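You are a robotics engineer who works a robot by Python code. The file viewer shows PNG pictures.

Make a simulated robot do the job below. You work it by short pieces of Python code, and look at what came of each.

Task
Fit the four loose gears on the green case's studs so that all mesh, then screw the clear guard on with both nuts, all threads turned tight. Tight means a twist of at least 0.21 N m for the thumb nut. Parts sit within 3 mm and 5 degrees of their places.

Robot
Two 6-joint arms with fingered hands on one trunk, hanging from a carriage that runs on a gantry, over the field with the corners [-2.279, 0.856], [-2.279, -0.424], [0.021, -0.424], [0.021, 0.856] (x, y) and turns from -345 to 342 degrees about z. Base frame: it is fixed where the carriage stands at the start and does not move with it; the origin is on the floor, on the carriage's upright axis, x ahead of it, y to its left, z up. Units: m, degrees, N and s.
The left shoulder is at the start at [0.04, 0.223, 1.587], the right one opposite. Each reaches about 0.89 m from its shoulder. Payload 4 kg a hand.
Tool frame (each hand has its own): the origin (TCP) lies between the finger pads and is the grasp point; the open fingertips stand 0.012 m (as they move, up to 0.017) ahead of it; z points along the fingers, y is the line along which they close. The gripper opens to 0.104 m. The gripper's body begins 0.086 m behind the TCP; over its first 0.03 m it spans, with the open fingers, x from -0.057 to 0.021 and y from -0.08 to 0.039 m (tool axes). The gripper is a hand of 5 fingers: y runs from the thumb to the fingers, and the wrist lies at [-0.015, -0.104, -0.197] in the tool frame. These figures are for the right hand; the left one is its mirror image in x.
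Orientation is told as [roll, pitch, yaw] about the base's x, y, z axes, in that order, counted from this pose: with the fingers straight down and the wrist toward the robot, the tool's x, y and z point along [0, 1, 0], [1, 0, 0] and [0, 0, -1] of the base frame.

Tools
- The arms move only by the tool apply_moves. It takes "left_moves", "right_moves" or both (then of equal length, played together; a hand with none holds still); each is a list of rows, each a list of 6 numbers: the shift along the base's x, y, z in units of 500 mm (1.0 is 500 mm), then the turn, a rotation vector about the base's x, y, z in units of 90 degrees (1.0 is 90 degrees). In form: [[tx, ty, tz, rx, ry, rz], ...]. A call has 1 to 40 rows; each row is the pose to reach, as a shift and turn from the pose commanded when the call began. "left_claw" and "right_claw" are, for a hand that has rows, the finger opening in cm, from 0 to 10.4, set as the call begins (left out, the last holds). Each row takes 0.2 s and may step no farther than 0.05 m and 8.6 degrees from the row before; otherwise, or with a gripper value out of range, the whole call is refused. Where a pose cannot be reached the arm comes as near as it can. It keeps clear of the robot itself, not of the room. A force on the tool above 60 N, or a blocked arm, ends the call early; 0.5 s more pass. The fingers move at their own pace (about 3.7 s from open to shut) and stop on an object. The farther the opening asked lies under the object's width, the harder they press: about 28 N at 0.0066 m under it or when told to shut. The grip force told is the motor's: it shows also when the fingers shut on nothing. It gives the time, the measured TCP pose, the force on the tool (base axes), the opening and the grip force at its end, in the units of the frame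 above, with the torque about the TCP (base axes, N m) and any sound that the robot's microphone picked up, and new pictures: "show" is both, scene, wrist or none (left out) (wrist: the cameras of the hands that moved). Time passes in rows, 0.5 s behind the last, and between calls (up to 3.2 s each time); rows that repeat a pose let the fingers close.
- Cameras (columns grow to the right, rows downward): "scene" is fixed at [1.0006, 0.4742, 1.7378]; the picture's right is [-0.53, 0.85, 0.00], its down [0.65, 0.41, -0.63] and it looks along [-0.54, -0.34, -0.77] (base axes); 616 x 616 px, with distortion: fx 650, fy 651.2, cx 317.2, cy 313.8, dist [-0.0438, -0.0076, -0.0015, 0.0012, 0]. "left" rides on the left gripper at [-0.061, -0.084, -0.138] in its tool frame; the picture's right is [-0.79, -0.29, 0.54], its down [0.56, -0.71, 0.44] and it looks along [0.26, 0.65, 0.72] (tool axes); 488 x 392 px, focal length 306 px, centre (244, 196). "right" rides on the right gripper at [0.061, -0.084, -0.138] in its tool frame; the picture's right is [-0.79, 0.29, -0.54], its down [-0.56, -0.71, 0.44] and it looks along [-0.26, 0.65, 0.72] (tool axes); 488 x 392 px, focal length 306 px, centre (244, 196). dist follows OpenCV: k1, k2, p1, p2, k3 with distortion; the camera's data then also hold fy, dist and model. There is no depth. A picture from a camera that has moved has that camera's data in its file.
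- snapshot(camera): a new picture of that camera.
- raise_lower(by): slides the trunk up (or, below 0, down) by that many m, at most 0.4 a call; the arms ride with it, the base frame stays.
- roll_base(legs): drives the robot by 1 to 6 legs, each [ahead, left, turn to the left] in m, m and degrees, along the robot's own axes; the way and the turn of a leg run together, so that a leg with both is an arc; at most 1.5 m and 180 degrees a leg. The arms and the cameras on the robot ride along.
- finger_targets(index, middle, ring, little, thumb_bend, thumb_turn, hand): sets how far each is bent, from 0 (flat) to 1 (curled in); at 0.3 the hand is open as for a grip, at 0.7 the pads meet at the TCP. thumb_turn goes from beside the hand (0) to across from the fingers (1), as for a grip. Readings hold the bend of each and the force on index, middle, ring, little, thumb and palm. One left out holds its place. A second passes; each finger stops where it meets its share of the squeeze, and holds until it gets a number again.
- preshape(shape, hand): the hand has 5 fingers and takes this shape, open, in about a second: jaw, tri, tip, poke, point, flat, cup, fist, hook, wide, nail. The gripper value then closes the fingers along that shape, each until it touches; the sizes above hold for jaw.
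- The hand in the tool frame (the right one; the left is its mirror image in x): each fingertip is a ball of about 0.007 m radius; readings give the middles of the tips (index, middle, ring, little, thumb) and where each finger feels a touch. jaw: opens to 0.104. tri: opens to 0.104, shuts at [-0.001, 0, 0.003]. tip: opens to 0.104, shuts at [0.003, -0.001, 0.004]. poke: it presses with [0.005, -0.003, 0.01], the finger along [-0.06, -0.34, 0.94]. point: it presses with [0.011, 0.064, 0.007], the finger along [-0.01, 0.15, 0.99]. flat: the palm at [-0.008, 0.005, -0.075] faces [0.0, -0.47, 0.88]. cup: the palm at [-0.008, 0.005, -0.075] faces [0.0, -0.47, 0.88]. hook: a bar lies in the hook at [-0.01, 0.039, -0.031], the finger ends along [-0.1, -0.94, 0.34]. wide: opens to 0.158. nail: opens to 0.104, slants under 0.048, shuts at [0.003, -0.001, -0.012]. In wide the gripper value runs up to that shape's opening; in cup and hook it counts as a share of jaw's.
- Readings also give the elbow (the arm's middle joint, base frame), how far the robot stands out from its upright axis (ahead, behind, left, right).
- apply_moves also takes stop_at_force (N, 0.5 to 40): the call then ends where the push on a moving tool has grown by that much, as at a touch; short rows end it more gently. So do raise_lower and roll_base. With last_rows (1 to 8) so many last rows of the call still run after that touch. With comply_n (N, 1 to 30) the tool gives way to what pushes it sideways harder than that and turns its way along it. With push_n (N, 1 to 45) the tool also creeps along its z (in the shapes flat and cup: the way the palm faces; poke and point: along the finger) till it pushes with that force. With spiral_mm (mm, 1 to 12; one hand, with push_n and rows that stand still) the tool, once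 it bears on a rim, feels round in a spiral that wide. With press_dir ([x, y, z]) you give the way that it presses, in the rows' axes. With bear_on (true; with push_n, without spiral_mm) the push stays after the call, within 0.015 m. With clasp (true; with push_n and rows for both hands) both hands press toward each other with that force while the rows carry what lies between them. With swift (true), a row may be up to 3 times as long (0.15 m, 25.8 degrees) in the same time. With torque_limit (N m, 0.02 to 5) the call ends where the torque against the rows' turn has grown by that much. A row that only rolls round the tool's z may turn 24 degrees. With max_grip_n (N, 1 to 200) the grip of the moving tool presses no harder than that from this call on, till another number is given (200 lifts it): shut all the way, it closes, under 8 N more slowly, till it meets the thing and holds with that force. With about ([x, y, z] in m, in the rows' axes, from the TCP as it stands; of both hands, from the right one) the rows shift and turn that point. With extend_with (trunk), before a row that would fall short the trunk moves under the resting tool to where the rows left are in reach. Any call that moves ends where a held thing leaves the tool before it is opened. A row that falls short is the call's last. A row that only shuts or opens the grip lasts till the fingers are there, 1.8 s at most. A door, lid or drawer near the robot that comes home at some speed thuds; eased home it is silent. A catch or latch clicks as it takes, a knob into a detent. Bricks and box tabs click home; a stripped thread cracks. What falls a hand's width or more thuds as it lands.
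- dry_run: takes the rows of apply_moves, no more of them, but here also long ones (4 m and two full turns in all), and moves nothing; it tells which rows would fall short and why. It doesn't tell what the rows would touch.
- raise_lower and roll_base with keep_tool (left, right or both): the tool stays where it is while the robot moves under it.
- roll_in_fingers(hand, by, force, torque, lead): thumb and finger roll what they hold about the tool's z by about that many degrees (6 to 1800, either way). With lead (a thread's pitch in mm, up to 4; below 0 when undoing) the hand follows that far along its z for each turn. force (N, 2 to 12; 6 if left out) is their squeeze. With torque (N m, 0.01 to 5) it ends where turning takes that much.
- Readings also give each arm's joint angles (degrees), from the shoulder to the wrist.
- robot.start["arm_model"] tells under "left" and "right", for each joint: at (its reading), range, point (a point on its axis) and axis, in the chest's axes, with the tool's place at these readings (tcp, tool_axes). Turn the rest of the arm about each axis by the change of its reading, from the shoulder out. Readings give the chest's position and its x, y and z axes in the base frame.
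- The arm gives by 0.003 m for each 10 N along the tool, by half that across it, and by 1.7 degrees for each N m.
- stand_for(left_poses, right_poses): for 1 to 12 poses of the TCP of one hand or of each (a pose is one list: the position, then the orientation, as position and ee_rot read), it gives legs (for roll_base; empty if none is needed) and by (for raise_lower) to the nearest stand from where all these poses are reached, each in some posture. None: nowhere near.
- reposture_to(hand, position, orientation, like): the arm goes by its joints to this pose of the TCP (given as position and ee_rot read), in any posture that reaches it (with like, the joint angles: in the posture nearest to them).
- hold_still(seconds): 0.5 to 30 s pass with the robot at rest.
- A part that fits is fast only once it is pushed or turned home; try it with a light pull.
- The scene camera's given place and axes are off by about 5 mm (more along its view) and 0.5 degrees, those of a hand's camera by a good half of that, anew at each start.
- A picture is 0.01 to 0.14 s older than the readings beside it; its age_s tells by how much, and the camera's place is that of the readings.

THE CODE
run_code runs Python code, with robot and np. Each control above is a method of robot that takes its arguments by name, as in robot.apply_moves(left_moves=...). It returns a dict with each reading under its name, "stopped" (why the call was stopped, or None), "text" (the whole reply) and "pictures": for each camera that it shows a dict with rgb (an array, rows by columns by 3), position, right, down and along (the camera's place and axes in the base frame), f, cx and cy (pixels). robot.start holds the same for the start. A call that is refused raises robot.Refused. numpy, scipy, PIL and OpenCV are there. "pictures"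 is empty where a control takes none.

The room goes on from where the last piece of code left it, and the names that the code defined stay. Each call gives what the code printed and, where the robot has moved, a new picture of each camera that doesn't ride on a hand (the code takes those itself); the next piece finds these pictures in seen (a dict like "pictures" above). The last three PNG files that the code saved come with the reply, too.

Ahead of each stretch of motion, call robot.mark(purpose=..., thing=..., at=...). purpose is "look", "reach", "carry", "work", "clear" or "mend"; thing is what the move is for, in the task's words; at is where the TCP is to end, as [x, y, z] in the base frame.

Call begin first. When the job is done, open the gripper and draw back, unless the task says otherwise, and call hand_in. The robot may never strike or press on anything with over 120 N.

Request:
begin()

```text
The code runs in /workdir/runs/start0.
time: 0.0
left_position: [0.4433, 0.3688, 1.1754]
left_ee_rot: [0.0, 0.1, 0.0]
left_ft_force: [0.0, 0.7, 0.4]
left_ft_torque: [0.01, -0.01, 0.0]
left_opening: 0.1034
left_grip_force: 0.1
left_shape: jaw
left_bend: [0.3, 0.3, 0.3, 0.3, 0.3, 0.98]
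left_finger forces: [0.0, 0.1, 0.0, 0.0, 0.1, 0.0]
left_fingertips: [[-0.01, 0.0579, 0.0031], [0.01, 0.0589, 0.0045], [0.0306, 0.0588, -0.0002], [0.0555, 0.0553, -0.0179], [-0.0004, -0.0594, 0.0023]]
left_joint angles: [-7.0, 28.0, 0.0, 120.6, 20.6, -74.1, 14.4]
left_elbow: [0.0317, 0.3852, 1.2813]
right_position: [0.6126, -0.1082, 0.9812]
right_ee_rot: [0.0, -0.1, 0.0]
right_ft_force: [-0.1, 0.2, -0.3]
right_ft_torque: [-0.03, 0.0, 0.02]
right_opening: 0.1038
right_grip_force: 0.1
right_shape: jaw
right_bend: [0.3, 0.3, 0.3, 0.3, 0.3, 0.98]
right_finger forces: [0.1, 0.0, 0.0, 0.0, 0.1, 0.0]
right_fingertips: [[0.0107, 0.058, 0.0027], [-0.0092, 0.0595, 0.0041], [-0.0313, 0.059, 0.0005], [-0.0548, 0.0553, -0.0183], [-0.0001, -0.059, 0.0016]]
right_joint angles: [28.1, -15.1, 0.0, 38.1, -28.7, -32.2, 22.5]
right_elbow: [0.2254, -0.1328, 1.3078]
trunk travel left (down, up): [-0.76, 0.04]
robot x, y, heading: [0.0007, 0.0017, 0.0]
stands out: [0.689, 0.094, 0.456, 0.291]
chest position: [-0.0005, 0.0009, 1.5864]
chest axes: [[1.0, 0.0, 0.0], [0.0, 1.0, 0.0], [0.0, 0.0, 1.0]]
at 0 s; pictures: scene
```

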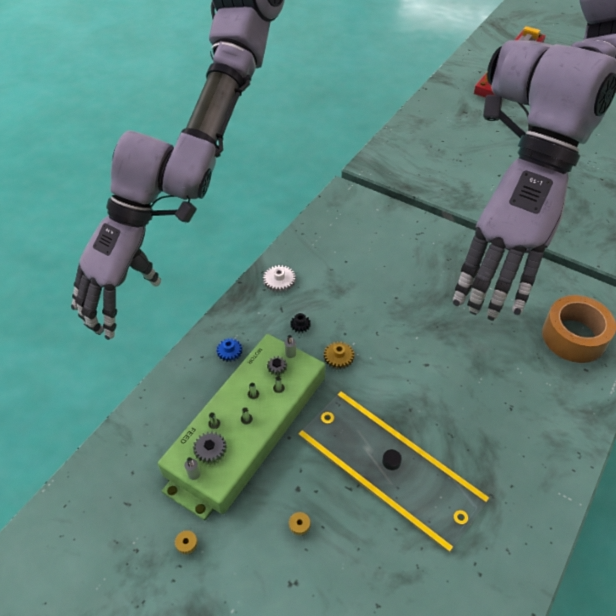

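```python
from PIL import Image
import cv2, json
print(robot.start.keys())
for k,v in robot.start.items():
    if k not in('pictures','text'): print(k, v)
P={}
for c in ['scene','left','right']:
    r=robot.snapshot(camera=c)
    p=r['pictures'][c]; P[c]=p
    print(c,{k:v for k,v in p.items() if k!='rgb'})
Image.fromarray(P['scene']['rgb'][230:600,130:520]).resize((1365,1295),Image.LANCZOS).save('s.png')
Image.fromarray(P['left']['rgb']).resize((976,784),Image.LANCZOS).save('l.png')
Image.fromarray(P['right']['rgb']).resize((976,784),Image.LANCZOS).save('r.png')
```

```text
dict_keys(['stopped', 'text', 'time', 'left_position', 'left_ee_rot', 'left_ft_force', 'left_ft_torque', 'left_opening', 'left_grip_force', 'left_shape', 'left_bend', 'left_finger forces', 'left_fingertips', 'left_joint angles', 'left_elbow', 'right_position', 'right_ee_rot', 'right_ft_force', 'right_ft_torque', 'right_opening', 'right_grip_force', 'right_shape', 'right_bend', 'right_finger forces', 'right_fingertips', 'right_joint angles', 'right_elbow', 'trunk travel left (down, up)', 'robot x, y, heading', 'stands out', 'chest position', 'chest axes', 'pictures', 'arm_model'])
stopped None
time 0.0
left_position [0.4433, 0.3688, 1.1754]
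left_ee_rot [0.0, 0.1, 0.0]
left_ft_force [0.0, 0.7, 0.4]
left_ft_torque [0.01, -0.01, 0.0]
left_opening 0.1034
left_grip_force 0.1
left_shape jaw
left_bend [0.3, 0.3, 0.3, 0.3, 0.3, 0.98]
left_finger forces [0.0, 0.1, 0.0, 0.0, 0.1, 0.0]
left_fingertips [[-0.01, 0.0579, 0.0031], [0.01, 0.0589, 0.0045], [0.0306, 0.0588, -0.0002], [0.0555, 0.0553, -0.0179], [-0.0004, -0.0594, 0.0023]]
left_joint angles [-7.0, 28.0, 0.0, 120.6, 20.6, -74.1, 14.4]
left_elbow [0.0317, 0.3852, 1.2813]
right_position [0.6126, -0.1082, 0.9812]
right_ee_rot [0.0, -0.1, 0.0]
right_ft_force [-0.1, 0.2, -0.3]
right_ft_torque [-0.03, 0.0, 0.02]
right_opening 0.1038
right_grip_force 0.1
right_shape jaw
right_bend [0.3, 0.3, 0.3, 0.3, 0.3, 0.98]
right_finger forces [0.1, 0.0, 0.0, 0.0, 0.1, 0.0]
right_fingertips [[0.0107, 0.058, 0.0027], [-0.0092, 0.0595, 0.0041], [-0.0313, 0.059, 0.0005], [-0.0548, 0.0553, -0.0183], [-0.0001, -0.059, 0.0016]]
right_joint angles [28.1, -15.1, 0.0, 38.1, -28.7, -32.2, 22.5]
right_elbow [0.2254, -0.1328, 1.3078]
trunk travel left (down, up) [-0.76, 0.04]
robot x, y, heading [0.0007, 0.0017, 0.0]
stands out [0.689, 0.094, 0.456, 0.291]
chest position [-0.0005, 0.0009, 1.5864]
chest axes [[1.0, 0.0, 0.0], [0.0, 1.0, 0.0], [0.0, 0.0, 1.0]]
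arm_model {'left': {'at': [-6.97, 28.02, 0.0, 120.6, 20.59, -74.09, 14.4], 'range': [[-66.0, 170.0], [-23.0, 147.0], [0.0, 0.0], [2.0, 144.0], [-164.0, 164.0], [-115.0, 115.0], [-172.0, 172.0]], 'point': [[0.04, 0.1524, 0.0], [0.04, 0.223, 0.0], [0.0289, 0.2715, -0.0904], [0.0332, 0.3847, -0.3052], [0.1355, 0.3733, -0.2961], [0.3388, 0.3836, -0.215], [0.3719, 0.3836, -0.2589]], 'axis': [[0.0, -1.0, 0.0], [0.9926, 0.0, -0.1214], [0.0, 0.0, 0.0], [-0.057, -0.8828, -0.4664], [-0.9089, 0.2392, -0.3416], [-0.1986, -0.9686, -0.1497], [-0.6018, 0.0, 0.7986]], 'slides': [False, False, False, False, False, False, False], 'tcp': [0.4433, 0.3686, -0.4123], 'tool_axes': [[0.0, 1.0, 0.0], [1.0, 0.0, 0.0], [0.0, 0.0, -1.0]]}, 'right': {'at': [28.14, -15.06, 0.0, 38.1, -28.71, -32.23, 22.48], 'range': [[-66.0, 170.0], [-23.0, 147.0], [0.0, 0.0], [2.0, 144.0], [-164.0, 164.0], [-115.0, 115.0], [-172.0, 172.0]], 'point': [[0.04, -0.1523, 0.0], [0.04, -0.223, 0.0], [0.087, -0.1962, -0.0879], [0.2234, -0.1336, -0.2787], [0.3001, -0.1085, -0.3434], [0.5088, -0.1233, -0.4086], [0.5419, -0.1233, -0.4526]], 'axis': [[0.0, -1.0, 0.0], [-0.8818, 0.0, -0.4716], [0.0, 0.0, 0.0], [0.1225, -0.9656, -0.2292], [0.9024, 0.2045, -0.3792], [0.3059, -0.924, 0.2297], [0.6016, 0.0006, -0.7988]], 'slides': [False, False, False, False, False, False, False], 'tcp': [0.6132, -0.1082, -0.6059], 'tool_axes': [[-0.0005, 1.0, 0.0004], [1.0, 0.0005, -0.0002], [-0.0002, 0.0004, -1.0]]}}
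scene {'position': array([1.0006, 0.4742, 1.7378]), 'right': array([-0.5309,  0.8475,  0.    ]), 'down': array([ 0.6548,  0.4102, -0.6348]), 'along': array([-0.538 , -0.337 , -0.7726]), 'f': 650.0, 'cx': 317.2, 'cy': 313.8, 'fy': 651.2, 'dist': array([-0.0438, -0.0076, -0.0015,  0.0012,  0.    ]), 'model': 'radial', 'age_s': 0.081}
left {'position': array([0.3588, 0.3078, 1.3118]), 'right': array([-0.2885, -0.789 , -0.5424]), 'down': array([-0.7073,  0.5575, -0.4347]), 'along': array([ 0.6454,  0.2582, -0.7189]), 'f': 306.3, 'cx': 244.0, 'cy': 196.0, 'age_s': 0.093}
right {'position': array([ 0.5304, -0.0479,  1.1176]), 'right': array([ 0.288 , -0.7891,  0.5426]), 'down': array([-0.7055, -0.5579, -0.437 ]), 'along': array([ 0.6475, -0.2569, -0.7175]), 'f': 306.3, 'cx': 244.0, 'cy': 196.0, 'age_s': 0.077}
at 0 s; pictures: s.png, l.png, r.png
```

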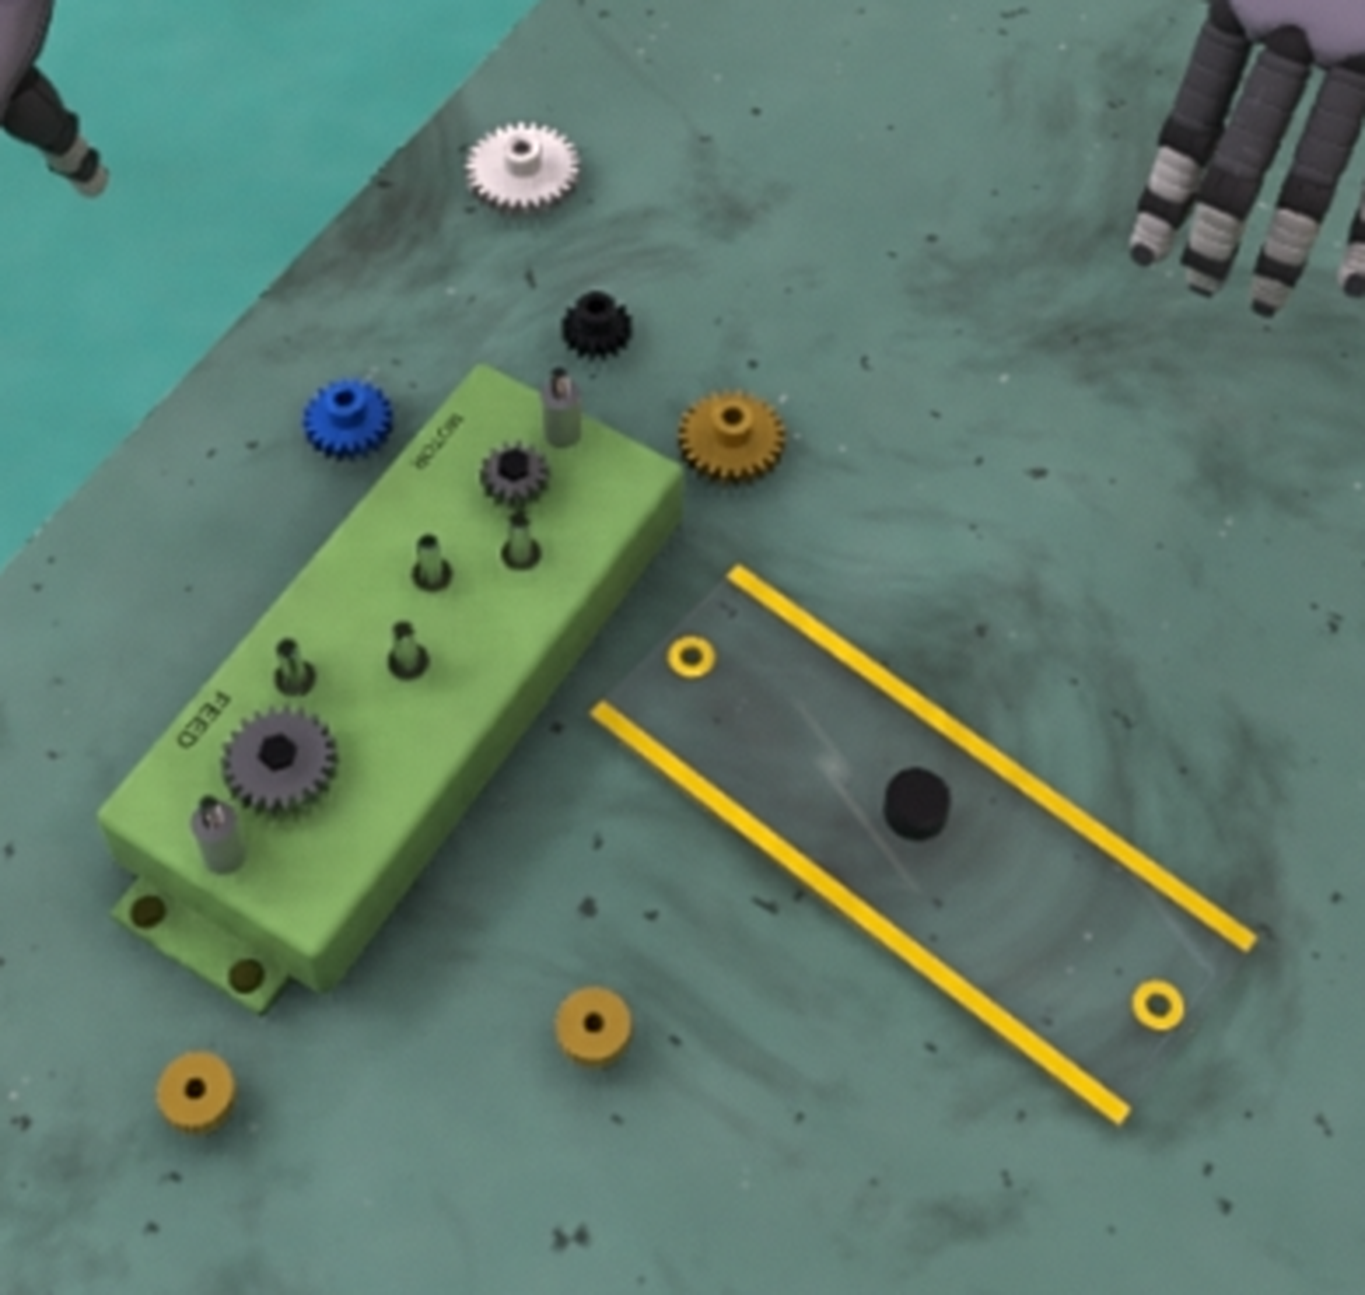

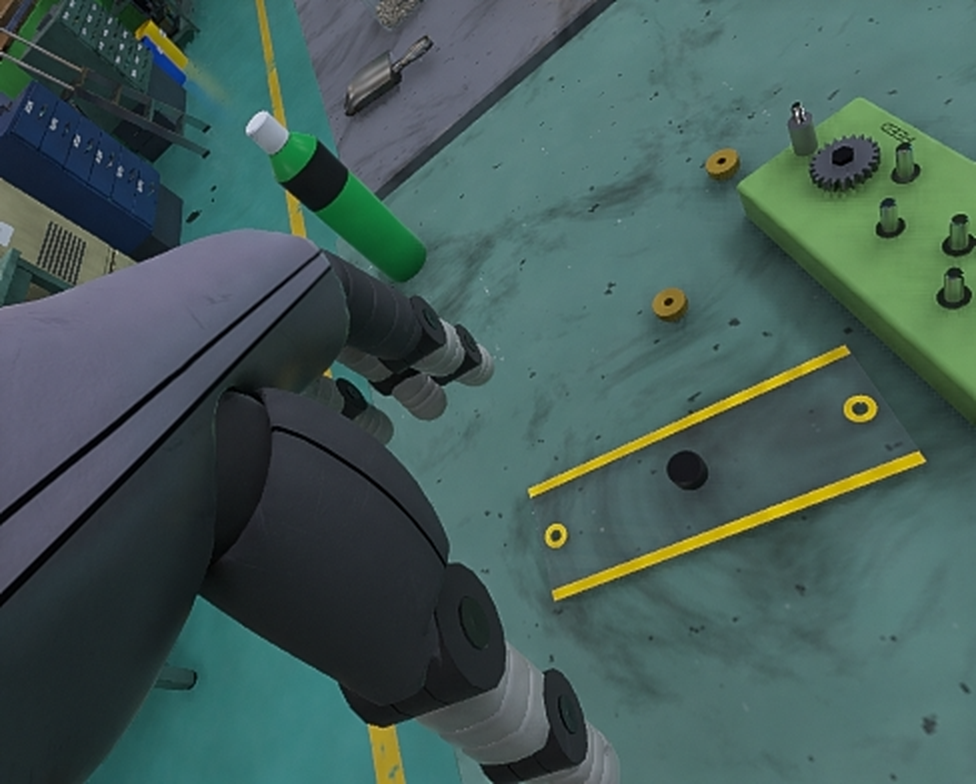

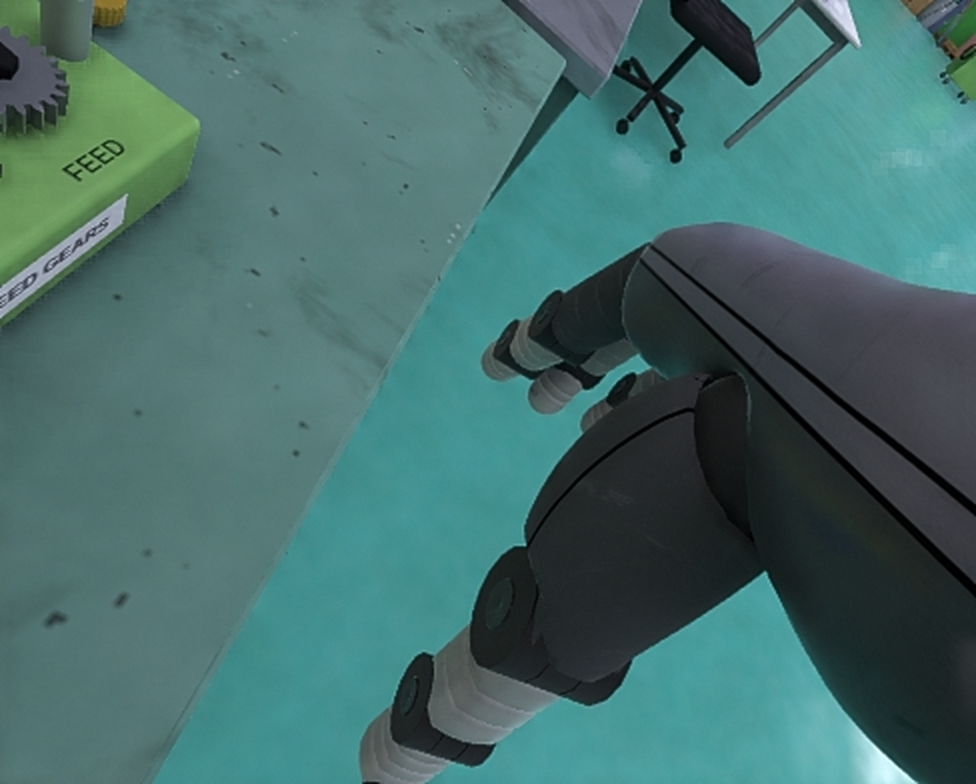

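```python
from scipy.spatial.transform import Rotation as Rot
from scipy.optimize import least_squares
np.set_printoptions(precision=4,suppress=True,linewidth=160)
def snap(c,n=6):
    acc=[]
    for i in range(n):
        r=robot.snapshot(camera=c); p=r['pictures'][c]; acc.append(p['rgb'].astype(float))
    p=dict(p); p['rgbf']=np.mean(acc,0); p['rgb']=np.clip(p['rgbf']+0.5,0,255).astype(np.uint8)
    p['read']={k:v for k,v in r.items() if k!='pictures'}
    return p
def Kof(p): return np.array([[p['f'],0,p['cx']],[0,p.get('fy',p['f']),p['cy']],[0,0,1.]])
def Dof(p): return np.array(p.get('dist',np.zeros(5)),float)
def Rof(p):
    R=np.stack([p['right'],p['down'],p['along']],1); U,S,Vt=np.linalg.svd(R); return U@Vt
def ray(p,u,v):
    x=cv2.undistortPoints(np.array([[[u,v]]],float),Kof(p),Dof(p))[0,0]
    d=Rof(p)@np.array([x[0],x[1],1]); return np.array(p['position'],float),d/np.linalg.norm(d)
def proj(p,X):
    X=np.atleast_2d(np.array(X,float)); Xc=(X-p['position'])@Rof(p)
    x=Xc[:,0]/Xc[:,2]; y=Xc[:,1]/Xc[:,2]; k1,k2,p1,p2,k3=Dof(p); r2=x*x+y*y
    s=1+k1*r2+k2*r2**2+k3*r2**3
    xd=x*s+2*p1*x*y+p2*(r2+2*x*x); yd=y*s+p1*(r2+2*y*y)+2*p2*x*y
    K=Kof(p); return np.stack([K[0,0]*xd+K[0,2],K[1,1]*yd+K[1,2]],1)
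def onz(p,u,v,z):
    o,d=ray(p,u,v); return o+d*(z-o[2])/d[2]
def tri(obs):
    A=np.zeros((3,3));b=np.zeros(3);rs=[]
    for p,u,v in obs:
        o,d=ray(p,u,v); M=np.eye(3)-np.outer(d,d); A+=M;b+=M@o; rs.append((o,M))
    X=np.linalg.solve(A,b); return X,[round(1000*np.linalg.norm(M@(X-o)),2) for o,M in rs]
def crop(p,x0,y0,x1,y1,s,name,gamma=1.0,grid=10,pts=None):
    a=p['rgbf'] if 'rgbf' in p else p['rgb'].astype(float)
    a=a[y0:y1,x0:x1]; a=255*(a/255)**gamma
    a=cv2.resize(a,None,fx=s,fy=s,interpolation=cv2.INTER_CUBIC); a=np.clip(a,0,255).astype(np.uint8).copy()
    if grid:
        for x in range((x0//grid+1)*grid,x1,grid):
            X=int((x-x0+0.5)*s); cv2.line(a,(X,0),(X,8),(255,255,0),1); cv2.putText(a,str(x),(X-12,20),0,0.4,(255,255,0),1)
        for y in range((y0//grid+1)*grid,y1,grid):
            Y=int((y-y0+0.5)*s); cv2.line(a,(0,Y),(8,Y),(255,255,0),1); cv2.putText(a,str(y),(10,Y+4),0,0.4,(255,255,0),1)
    if pts is not None:
        for u,v in pts:
            cv2.circle(a,(int(round((u-x0+0.5)*s-0.5)),int(round((v-y0+0.5)*s-0.5))),1,(255,0,0),-1)
    if name: Image.fromarray(a).save(name)
    return a
S0=snap('scene',12); L0=snap('left',12); R0=snap('right',12)
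print(S0['read'].keys(), S0['read'].get('time'))
crop(S0,200,255,365,435,7,'s.png',0.8)
crop(S0,150,395,325,565,7,'s2.png',0.8)
crop(L0,320,35,488,180,7,'l.png',0.8)
```

```text
dict_keys(['stopped', 'text', 'taken']) None
at 0 s; pictures: s.png, s2.png, l.png
```

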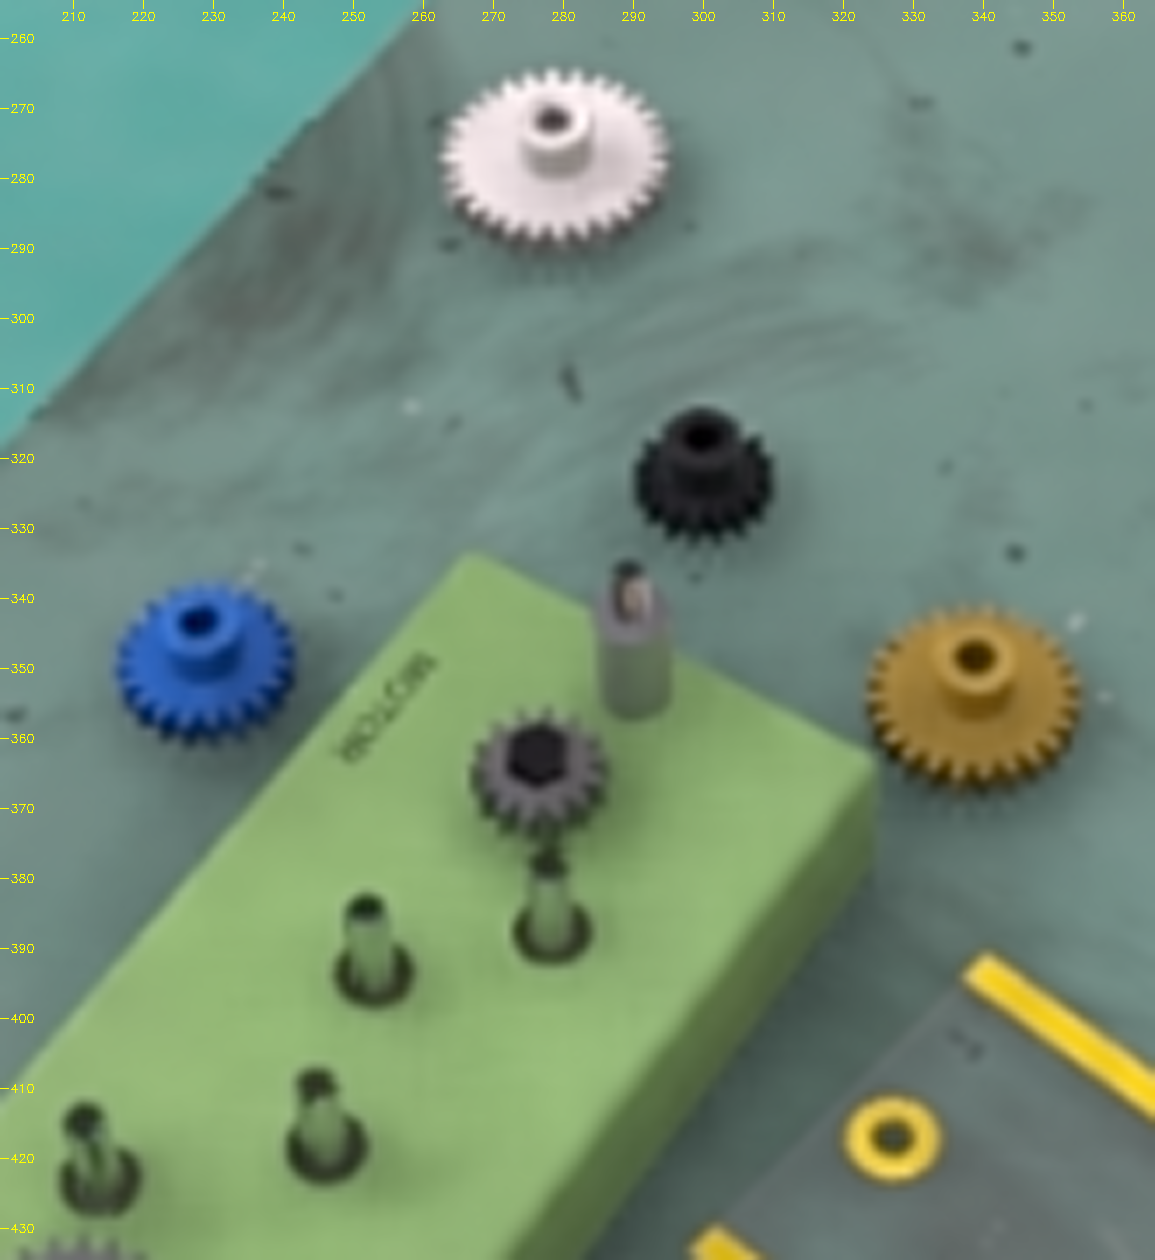

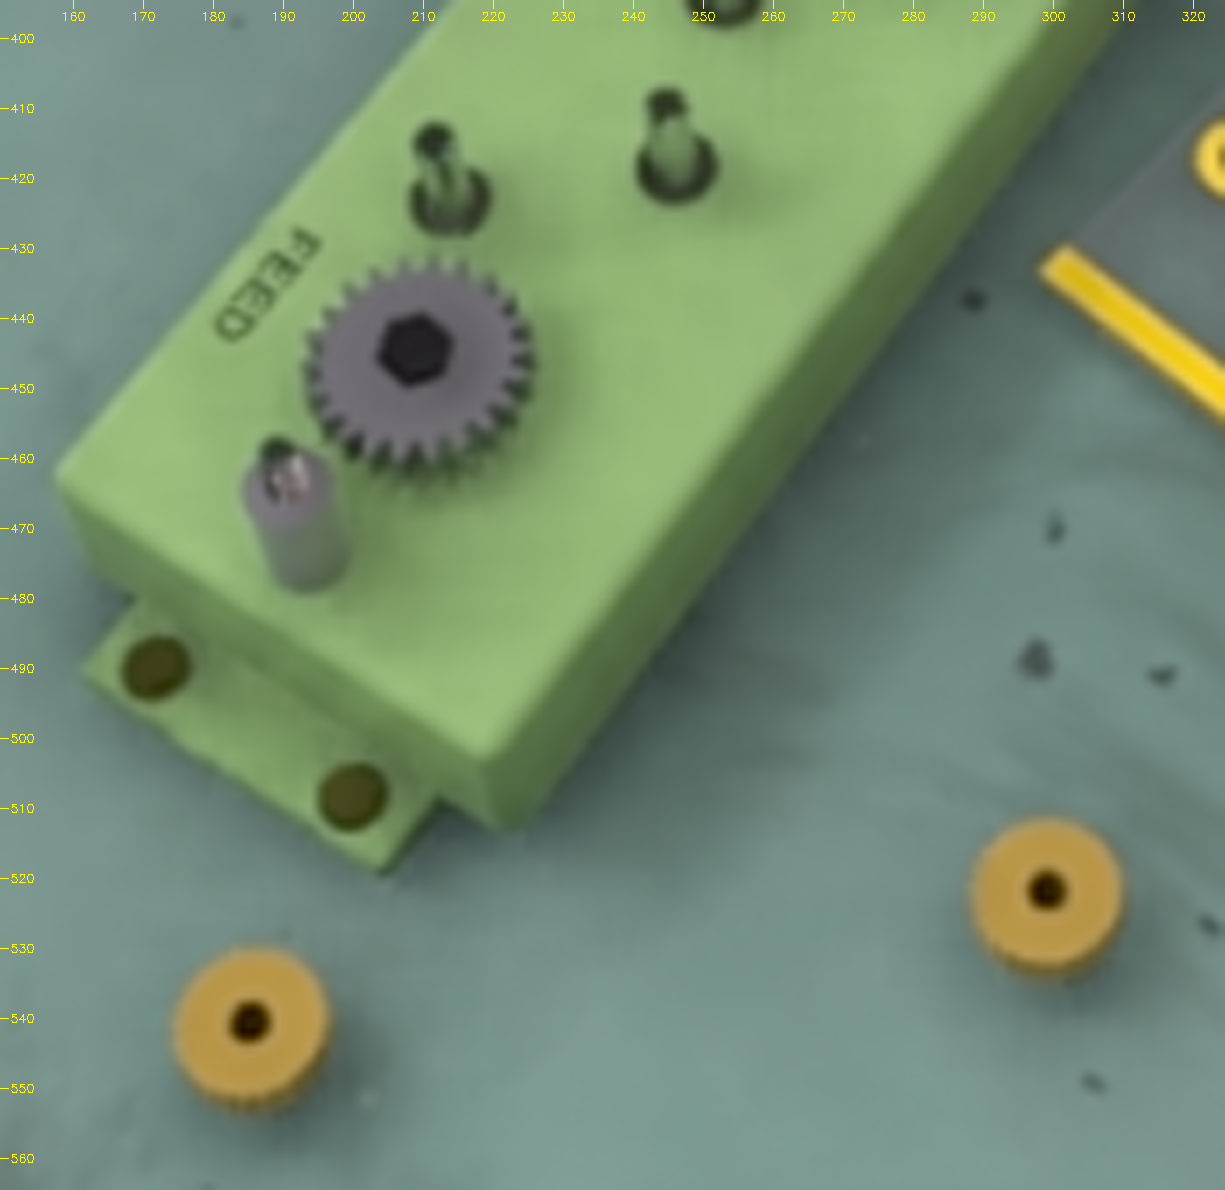

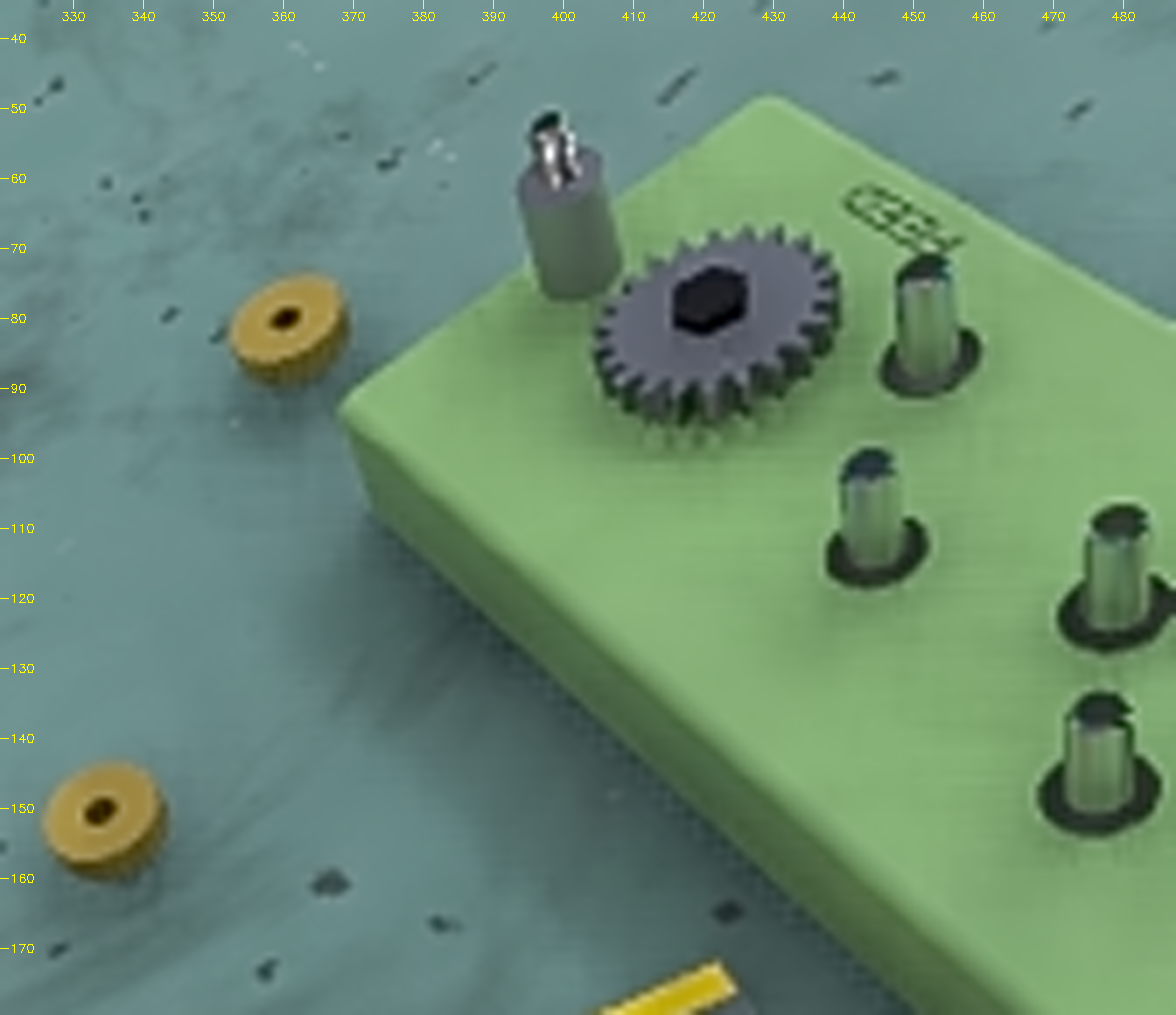

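```python
def uz(x0,y0,s): return lambda X,Y:(x0+(X+.5)/s-.5,y0+(Y+.5)/s-.5)
a=uz(200,255,7); b=uz(150,395,7); l=uz(320,35,7); l2=uz(0,0,2); s35=uz(130,230,3.5)
pairs={'nutA':(b(250,1022),l(285,318)),'nutB':(b(1047,890),l(100,811)),
'postF_top':(b(277,450),l(546,123)),'postF_sh':(b(286,488),l(560,172)),'feedhex':(b(413,346),l(708,293)),
's4_top':(b(434,139),l(923,268)),'s4_base':(b(450,200),l(930,361)),
's3_top':(b(665,104),l(868,463)),'s3_base':(b(677,167),l(877,551)),
's2_top':(a(366,908),l(1120,521)),'s2_base':(a(374,972),l(1116,612)),
's1_top':(a(548,864),l(1102,709)),'s1_base':(a(552,931),l(1099,794)),
'ring1':(a(893,1138),l2(860,408)),'ring2':(s35(1158,1004),l2(556,535)),
'speck':(b(973,300),l(728,912)),'speck2':(b(1036,660),l(330,883)),'speck3':(b(1161,676),l(266,971)),
'cornerA':(b(55,472),l(770,95)),'cornerB':(b(490,765),l(338,410))}
T={}
for k,(s,l_) in pairs.items():
    X,e=tri([(S0,*s),(L0,*l_)]); T[k]=X; print(k,X,e)
```

```text
nutA [0.8273 0.1579 0.8697] [np.float64(2.94), np.float64(2.94)]
nutB [0.7222 0.2739 0.8692] [np.float64(3.35), np.float64(3.35)]
postF_top [0.7519 0.1172 0.9414] [np.float64(2.33), np.float64(2.33)]
postF_sh [0.7525 0.1167 0.926 ] [np.float64(2.1), np.float64(2.1)]
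feedhex [0.7099 0.1127 0.9119] [np.float64(2.46), np.float64(2.46)]
s4_top [0.6735 0.0913 0.9221] [np.float64(2.29), np.float64(2.29)]
s4_base [0.673  0.0913 0.896 ] [np.float64(2.63), np.float64(2.63)]
s3_top [0.6412 0.1267 0.9221] [np.float64(2.28), np.float64(2.28)]
s3_base [0.6407 0.127  0.8958] [np.float64(2.52), np.float64(2.52)]
s2_top [0.6    0.11   0.9214] [np.float64(2.15), np.float64(2.15)]
s2_base [0.5998 0.1101 0.8954] [np.float64(2.71), np.float64(2.71)]
s1_top [0.57   0.1368 0.9215] [np.float64(2.36), np.float64(2.36)]
s1_base [0.5701 0.1368 0.8949] [np.float64(2.77), np.float64(2.77)]
ring1 [0.5543 0.216  0.8557] [np.float64(3.0), np.float64(3.0)]
ring2 [0.5914 0.4593 0.8581] [np.float64(3.78), np.float64(3.78)]
speck [0.6139 0.1834 0.8511] [np.float64(3.16), np.float64(3.16)]
speck2 [0.6768 0.2412 0.8521] [np.float64(3.29), np.float64(3.29)]
speck3 [0.6658 0.2651 0.8519] [np.float64(3.53), np.float64(3.53)]
cornerA [0.7652 0.0607 0.8935] [np.float64(2.55), np.float64(2.55)]
cornerB [0.7666 0.1731 0.8912] [np.float64(2.91), np.float64(2.91)]
at 0 s; pictures: none, as the robot has not moved
```

```python
def rect(p,c,z,half,res=0.0001,gamma=0.8):
    n=int(2*half/res); g=(np.arange(n)-n/2+.5)*res
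    # picture: up=+x, left=+y
    Xg=c[0]-g[:,None]+0*g[None,:]; Yg=c[1]-g[None,:]+0*g[:,None]
    uv=proj(p,np.stack([Xg.ravel(),Yg.ravel(),np.full(n*n,z)],1)).astype(np.float32)
    a=p['rgbf'] if 'rgbf' in p else p['rgb'].astype(float)
    o=cv2.remap(a.astype(np.float32),uv[:,0].reshape(n,n),uv[:,1].reshape(n,n),cv2.INTER_CUBIC)
    return np.clip(255*(np.clip(o,0,255)/255)**gamma,0,255).astype(np.uint8)
def samp(p,X):
    uv=proj(p,X).astype(np.float32); a=p['rgbf'] if 'rgbf' in p else p['rgb'].astype(float)
    from scipy.ndimage import map_coordinates
    return np.stack([map_coordinates(a[...,c],[uv[:,1],uv[:,0]],order=1,mode='nearest') for c in range(3)],1)
G={'white':a(555,157),'black':a(704,476),'blue':a(205,659),'gold':a(973,695)}
H={'white':a(553,120),'black':a(702,437),'blue':a(198,621),'gold':a(973,657)}
ims=[]
for k in G:
    c=onz(S0,*G[k],0.860); print(k,c,[ (z,onz(S0,*H[k],z)) for z in (0.872,0.875)])
    ims.append(rect(S0,c,0.860,0.04,0.0002,0.6))
cm=onz(S0,*a(540,768),0.904); cf=onz(S0,*b(419,360),0.904); print(cm,cf)
ims.append(rect(S0,cm,0.904,0.04,0.0002,0.6)); ims.append(rect(S0,cf,0.904,0.04,0.0002,0.6))
Image.fromarray(np.vstack([np.hstack(ims[:3]),np.hstack(ims[3:])])).save('s.png')
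st=[onz(S0,*pairs[k][0],0.895) for k in ['s1_base','s2_base','s3_base','s4_base']]
ch=[cm]+st+[cf]
print([round(1000*np.linalg.norm((ch[i+1]-ch[i])[:2]),1) for i in range(5)])
print(ch)
print('postM',onz(S0,*a(628,571),0.941),'postF',onz(S0,*b(277,450),0.941))
# teeth counts by FFT
for k,c,z in [(k,onz(S0,*G[k],0.860),0.860) for k in G]+[('motor',cm,.904),('feed',cf,.904)]:
    best=[]
    for r in np.arange(0.010,0.032,0.001):
        th=np.linspace(0,2*np.pi,360,endpoint=False)
        v=samp(S0,np.stack([c[0]+r*np.cos(th),c[1]+r*np.sin(th),0*th+z],1))
        F=np.abs(np.fft.rfft(v,axis=0)).sum(1)/360; n=np.argmax(F[10:45])+10; best.append((round(F[n],1),int(n),round(r,3)))
    print(k,sorted(best)[::-1][:3])
```

```text
white [ 0.3529 -0.0145  0.86  ] [(0.872, array([ 0.3512, -0.0156,  0.872 ])), (0.875, array([ 0.3535, -0.0139,  0.875 ]))]
black [0.4217 0.0767 0.86  ] [(0.872, array([0.4196, 0.0751, 0.872 ])), (0.875, array([0.4216, 0.0765, 0.875 ]))]
blue [0.5321 0.006  0.86  ] [(0.872, array([0.5305, 0.0042, 0.872 ])), (0.875, array([0.5321, 0.0058, 0.875 ]))]
gold [0.4435 0.1672 0.86  ] [(0.872, array([0.4416, 0.1657, 0.872 ])), (0.875, array([0.4436, 0.1668, 0.875 ]))]
[0.54  0.111 0.904] [0.7085 0.1096 0.904 ]
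[np.float64(37.4), np.float64(39.9), np.float64(44.3), np.float64(48.2), np.float64(42.4)]
[array([0.54 , 0.111, 0.904]), array([0.5696, 0.1339, 0.895 ]), array([0.599 , 0.1069, 0.895 ]), array([0.6399, 0.1239, 0.895 ]), array([0.672, 0.088, 0.895]), array([0.7085, 0.1096, 0.904 ])]
postM [0.5064 0.1138 0.941 ] postF [0.7514 0.1145 0.941 ]
white [(np.float64(18.7), 28, np.float64(0.028)), (np.float64(16.9), 28, np.float64(0.027)), (np.float64(16.3), 28, np.float64(0.029))]
black [(np.float64(8.7), 14, np.float64(0.017)), (np.float64(8.6), 14, np.float64(0.018)), (np.float64(7.5), 14, np.float64(0.016))]
blue [(np.float64(10.1), 19, np.float64(0.02)), (np.float64(10.1), 19, np.float64(0.019)), (np.float64(8.2), 19, np.float64(0.018))]
gold [(np.float64(16.4), 23, np.float64(0.023)), (np.float64(15.0), 23, np.float64(0.024)), (np.float64(13.5), 23, np.float64(0.022))]
motor [(np.float64(9.9), 13, np.float64(0.014)), (np.float64(9.0), 13, np.float64(0.013)), (np.float64(7.5), 12, np.float64(0.012))]
feed [(np.float64(18.5), 21, np.float64(0.021)), (np.float64(17.8), 21, np.float64(0.022)), (np.float64(15.1), 21, np.float64(0.02))]
at 0 s; pictures: s.png
```

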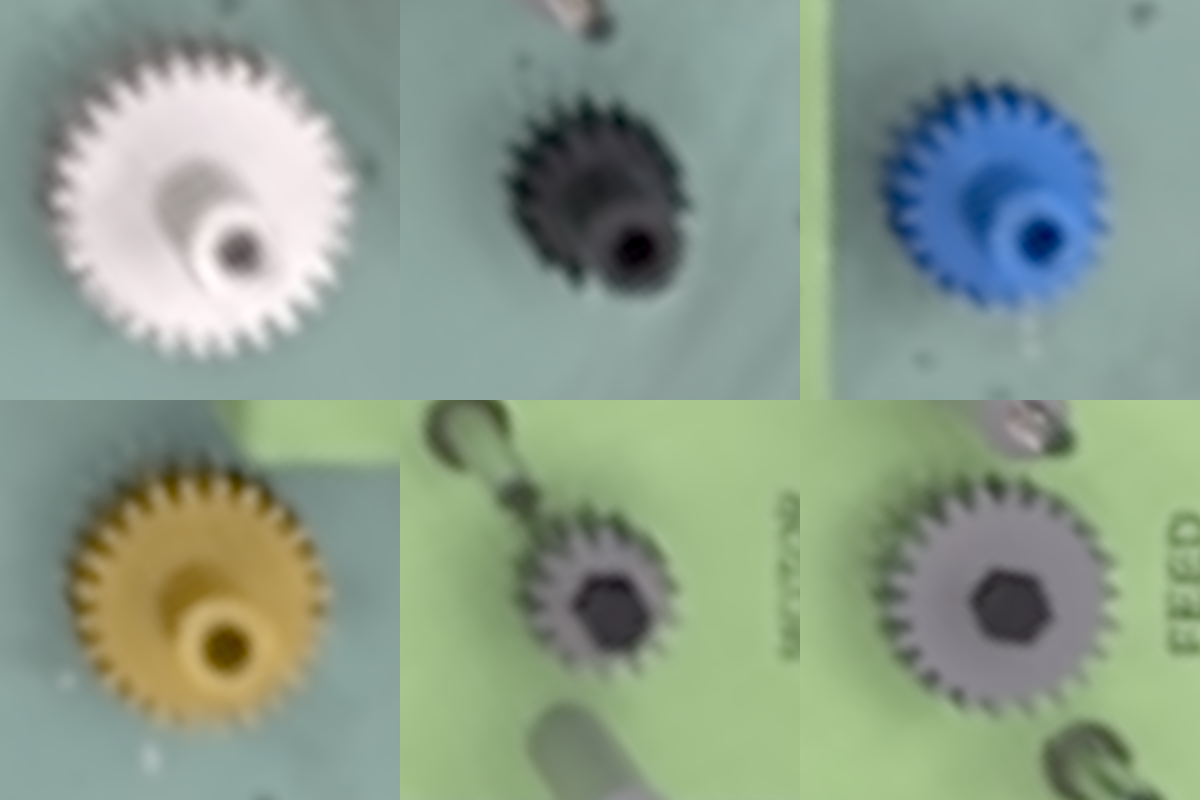

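```python
AM=robot.start['arm_model']
RT0=np.array([[0,1,0],[1,0,0],[0,0,-1.]]).T
def Rtool(rpy): return Rot.from_euler('xyz',rpy,degrees=True).as_matrix()@RT0
def fk(h,q,allp=False):
    m=AM[h]; R=np.eye(3); t=np.zeros(3); pts=[]
    for i in range(7):
        ax=np.array(m['axis'][i]); p=np.array(m['point'][i]); pts.append(R@p+t)
        if np.linalg.norm(ax)<.5: continue
        Ri=Rot.from_rotvec(ax/np.linalg.norm(ax)*np.radians(q[i]-m['at'][i])).as_matrix()
        t=t+R@(p-Ri@p); R=R@Ri
    out=(R@np.array(m['tcp'])+t, R@np.array(m['tool_axes']).T)
    return out+(pts,) if allp else out
def ik(h,pos,rpy,base,q0=None):
    bx,by,hd,cz=base; Rb=Rot.from_euler('z',hd,degrees=True).as_matrix()
    p=Rb.T@(np.array(pos)-[bx,by,cz]); R=Rb.T@Rtool(rpy); idx=[0,1,3,4,5,6]
    q0=np.array(AM[h]['at'] if q0 is None else q0,float); rg=np.array(AM[h]['range'])[idx]
    def f(x):
        q=q0.copy(); q[idx]=x; pp,RR=fk(h,q); return np.r_[pp-p,0.2*Rot.from_matrix(RR@R.T).as_rotvec()]
    s=least_squares(f,np.clip(q0[idx],rg[:,0]+.1,rg[:,1]-.1),bounds=(rg[:,0],rg[:,1])); q=q0.copy(); q[idx]=s.x
    el=Rb@fk(h,q,True)[2][3]+[bx,by,cz]
    return q.round(0),round(1000*np.linalg.norm(s.fun),1),el.round(3)
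poses={'gold':([.4435,.167,.875],0),'black':([.4217,.077,.875],-15),'white':([.353,-.014,.875],-30),'blue':([.532,.006,.875],-20),
's1':([.57,.134,.92],-10),'s4':([.672,.088,.92],-15),'knob':([.573,.338,.875],50),'gplace':([.629,.114,.95],-31),
'nutA':([.827,.156,.868],-10),'nutB':([.722,.272,.868],0),'pM':([.506,.114,.95],-10),'pF':([.751,.115,.95],-10),'hiwhite':([.353,-.014,.97],-30)}
for base in [(0,0,-35,1.33),(0,0.04,-40,1.35),(0.0,0.08,-45,1.36)]:
    print(base)
    for k,(p,y) in poses.items(): print('  ',k,*ik('left',p,[0,0,y],base))
r=robot.stand_for(left_poses=[list(p)+[0,0,y] for p,y in list(poses.values())[:12]]); print(r)
```

```text
(0, 0, -35, 1.33)
   gold [-41.  26.   0. 132. -12. -67.  59.] 0.0 [0.1   0.388 1.078]
   black [-30.  -0.   0. 133. -13. -69.  21.] 0.0 [0.04  0.242 1.017]
   white [-29. -23.   0. 135.  -9. -68. -13.] 19.4 [-0.021  0.123  1.039]
   blue [ -7.   3.   0. 117.  -7. -74.  16.] 0.0 [0.163 0.182 0.985]
   s1 [-21.  43.   0. 125.  11. -71.  51.] 0.0 [0.243 0.386 1.082]
   s4 [  4.  31.   0. 104.  15. -73.  28.] 0.0 [0.304 0.276 1.038]
   knob [-50.  77.   0. 113.  20. -71. 133.] 1.5 [0.321 0.457 1.258]
   gplace [-12.  53.   0. 117.  34. -62.  29.] 0.0 [0.307 0.39  1.119]
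   nutA [ 31.  31.   0.  53.  21. -52.   8.] 0.0 [0.41  0.205 1.095]
   nutB [ -8.  51.   0.  86.  27. -50.  43.] 0.0 [0.316 0.379 1.113]
   pM [-24.  34.   0. 137.   4. -82.  48.] 0.0 [0.198 0.369 1.057]
   pF [ 17.  34.   0.  90.  19. -73.  25.] 0.0 [0.362 0.256 1.067]
   hiwhite [-15. -23.   0. 144. -13. -95. -13.] 40.4 [0.042 0.079 1.016]
(0, 0.04, -40, 1.35)
   gold [-40.  17.   0. 129. -17. -66.  58.] 0.0 [0.097 0.383 1.078]
   black [-30.  -5.   0. 129. -19. -65.  24.] 0.0 [0.044 0.256 1.038]
   white [-28. -23.   0. 130. -12. -63.  -7.] 24.0 [-0.007  0.162  1.057]
   blue [ -8.   2.   0. 113. -11. -71.  21.] 0.0 [0.17  0.207 1.005]
   s1 [-22.  38.   0. 123.   6. -71.  54.] 0.0 [0.253 0.396 1.088]
   s4 [  1.  31.   0. 104.  12. -71.  33.] 0.0 [0.314 0.301 1.056]
   knob [-46.  66.   0. 113.  15. -77. 129.] 0.0 [0.314 0.477 1.23 ]
   gplace [-16.  52.   0. 117.  29. -60.  35.] 0.0 [0.326 0.411 1.137]
   nutA [ 26.  33.   0.  55.  20. -50.  15.] 0.0 [0.413 0.23  1.105]
   nutB [-14.  52.   0.  87.  23. -47.  53.] 0.0 [0.332 0.408 1.138]
   pM [-24.  26.   0. 135.  -3. -82.  47.] 0.0 [0.196 0.365 1.056]
   pF [ 12.  36.   0.  91.  17. -71.  32.] 0.0 [0.371 0.286 1.085]
   hiwhite [-20. -23.   0. 144. -11. -88.  -9.] 39.4 [0.028 0.132 1.041]
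(0.0, 0.08, -45, 1.36)
   gold [-38.  11.   0. 128. -22. -67.  59.] 0.0 [0.103 0.389 1.077]
   black [-29.  -8.   0. 126. -24. -63.  28.] 0.0 [0.053 0.275 1.048]
   white [-26. -23.   0. 126. -16. -62.  -0.] 27.6 [0.01  0.195 1.063]
   blue [ -8.   2.   0. 111. -14. -70.  27.] 0.0 [0.183 0.231 1.015]
   s1 [-23.  36.   0. 122.   2. -72.  57.] 0.0 [0.269 0.41  1.091]
   s4 [ -2.  32.   0. 104.  10. -70.  40.] 0.0 [0.33  0.326 1.068]
   knob [-47.  62.   0. 114.  14. -80. 132.] 0.0 [0.334 0.493 1.23 ]
   gplace [-19.  52.   0. 117.  24. -59.  42.] 0.0 [0.35  0.431 1.152]
   nutA [ 21.  35.   0.  57.  19. -49.  22.] 0.0 [0.419 0.257 1.109]
   nutB [-21.  54.   0.  89.  19. -46.  64.] 0.0 [0.353 0.437 1.16 ]
   pM [-24.  21.   0. 134.  -7. -83.  48.] 0.0 [0.203 0.37  1.055]
   pF [  8.  39.   0.  92.  17. -69.  39.] 0.0 [0.384 0.315 1.098]
   hiwhite [-19. -23.   0. 141. -13. -85.  -4.] 43.9 [0.038 0.167 1.051]
{'stopped': None, 'text': 'legs: [[0.0213, 0.225, 0.0], [0.0, 0.0, -60.0]]\nby: -0.2', 'legs': [[0.0213, 0.225, 0.0], [0.0, 0.0, -60.0]], 'by': -0.2, 'pictures': {}}
at 0 s; pictures: scene
```

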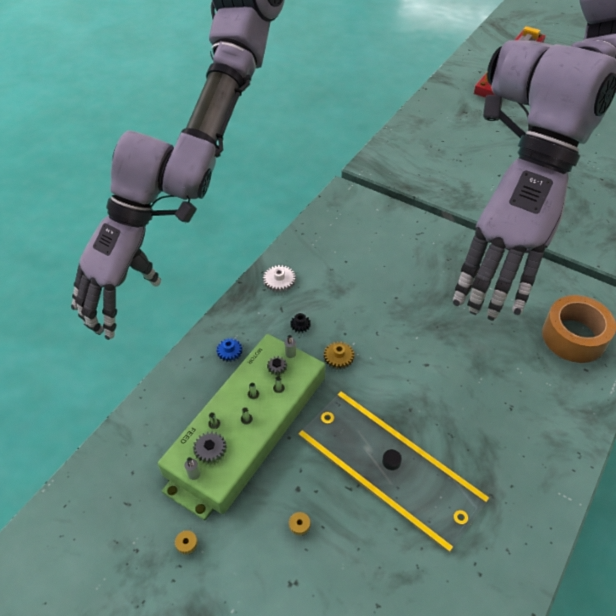

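```python
poses={'gold':([.4435,.167,.875],-15),'higold':([.4435,.167,.97],-15),'black':([.4217,.077,.875],-25),'hiblack':([.4217,.077,.97],-25),'white':([.353,-.014,.875],-45),'hiwhite':([.353,-.014,.95],-45),'blue':([.532,.006,.875],-25),
's1':([.57,.134,.92],-20),'s4':([.672,.088,.92],-20),'knob':([.573,.338,.875],40),'gplace':([.629,.114,.95],-41),
'nutA':([.827,.156,.868],-10),'nutB':([.722,.272,.868],-10),'pM':([.506,.114,.96],-20),'pF':([.751,.115,.95],-10)}
for base in [(0,-0.07,-35,1.36),(0,-0.05,-40,1.38),(0.0,-0.09,-30,1.35)]:
    print(base)
    for k,(p,y) in poses.items(): print('  ',k,*ik('left',p,[0,0,y],base))
print(onz(S0,580,335,0.86),onz(S0,581,316,0.90))
```

```text
(0, -0.07, -35, 1.36)
   gold [-66.  63.   0. 119. -26. -39. 101.] 4.8 [0.228 0.416 1.268]
   higold [-66.  64.   0. 138. -21. -66.  93.] 53.7 [0.234 0.415 1.269]
   black [-46.  29.   0. 129.  -2. -49.  38.] 0.0 [0.096 0.336 1.127]
   hiblack [-59.  60.   0. 144. -10. -58.  74.] 9.3 [0.223 0.409 1.245]
   white [-39.  -1.   0. 136.   6. -61. -13.] 0.0 [-0.003  0.193  1.074]
   hiwhite [-34.  -4.   0. 144.   3. -75. -13.] 25.4 [0.009 0.165 1.059]
   blue [-18.  21.   0. 117.   7. -63.  22.] 0.0 [0.174 0.228 1.044]
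   s1 [-51.  77.   0. 115.   2. -35.  87.] 7.6 [0.32  0.388 1.288]
   s4 [ -8.  45.   0. 102.  28. -57.  28.] 0.0 [0.299 0.292 1.116]
   knob [-62.  80.   0. 100.  10. -51. 136.] 13.3 [0.321 0.39  1.304]
   gplace [-41.  84.   0. 109.  39. -21.  43.] 3.4 [0.355 0.371 1.311]
   nutA [ 31.  36.   0.  43.  32. -44.  -2.] 0.0 [0.417 0.159 1.139]
   nutB [-12.  57.   0.  75.  48. -35.  19.] 0.0 [0.319 0.331 1.17 ]
   pM [-51.  69.   0. 132.  -2. -56.  81.] 28.0 [0.284 0.397 1.26 ]
   pF [  8.  44.   0.  88.  28. -62.  27.] 0.0 [0.349 0.25  1.119]
(0, -0.05, -40, 1.38)
   gold [-66.  55.   0. 117. -28. -37. 101.] 0.0 [0.226 0.419 1.271]
   higold [-66.  56.   0. 136. -23. -64.  91.] 47.7 [0.234 0.419 1.275]
   black [-48.  25.   0. 126.  -8. -46.  43.] 0.0 [0.108 0.343 1.148]
   hiblack [-65.  61.   0. 141. -17. -55.  85.] 3.8 [0.262 0.414 1.282]
   white [-41.  -2.   0. 132.   3. -55.  -8.] 0.0 [0.009 0.214 1.101]
   hiwhite [-40.  -4.   0. 144.   2. -68.  -8.] 10.4 [0.009 0.203 1.096]
   blue [-22.  22.   0. 115.   4. -59.  29.] 0.0 [0.188 0.252 1.072]
   s1 [-57.  77.   0. 112.  -9. -35. 101.] 9.6 [0.351 0.384 1.311]
   s4 [-16.  50.   0. 102.  26. -51.  39.] 0.0 [0.318 0.317 1.158]
   knob [-66.  76.   0.  99.   6. -50. 143.] 10.9 [0.342 0.391 1.32 ]
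   gplace [-49.  84.   0. 104.  17. -15.  67.] 13.7 [0.387 0.363 1.332]
   nutA [ 24.  40.   0.  45.  34. -41.   4.] 0.0 [0.418 0.176 1.15 ]
   nutB [-22.  59.   0.  75.  45. -27.  31.] 0.0 [0.336 0.345 1.205]
   pM [-58.  70.   0. 129. -10. -54.  93.] 26.8 [0.315 0.397 1.29 ]
   pF [ -2.  50.   0.  89.  29. -56.  36.] 0.0 [0.361 0.281 1.157]
(0.0, -0.09, -30, 1.35)
   gold [-66.  71.   0. 119. -24. -37. 104.] 4.0 [0.229 0.41  1.276]
   higold [-58.  63.   0. 139. -13. -66.  82.] 54.9 [0.201 0.407 1.242]
   black [-42.  30.   0. 131.   4. -52.  31.] 0.0 [0.079 0.32  1.108]
   hiblack [-54.  62.   0. 144.  -4. -58.  68.] 9.6 [0.201 0.403 1.232]
   white [-36.  -0.   0. 137.  10. -65. -17.] 0.0 [-0.011  0.172  1.055]
   hiwhite [-29.  -4.   0. 144.   6. -82. -17.] 29.4 [0.013 0.132 1.035]
   blue [-13.  18.   0. 117.   9. -67.  14.] 0.0 [0.159 0.197 1.024]
   s1 [-37.  67.   0. 117.  19. -41.  58.] 0.0 [0.255 0.386 1.224]
   s4 [  1.  39.   0. 100.  29. -63.  18.] 0.0 [0.284 0.255 1.084]
   knob [-55.  80.   0. 100.  14. -50. 126.] 3.8 [0.287 0.393 1.29 ]
   gplace [-17.  64.   0. 109.  55. -46.   9.] 0.0 [0.289 0.359 1.198]
   nutA [ 41.  32.   0.  33.  29. -44.  -9.] 0.0 [0.424 0.132 1.151]
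   nutB [  0.  52.   0.  71.  48. -42.   8.] 0.0 [0.309 0.301 1.137]
   pM [-45.  71.   0. 131.   6. -54.  73.] 21.6 [0.257 0.394 1.249]
   pF [ 16.  38.   0.  84.  26. -66.  18.] 0.0 [0.342 0.213 1.097]
[0.1906 0.4977 0.86  ] [0.1872 0.4856 0.9   ]
at 0 s; pictures: none, as the robot has not moved
```

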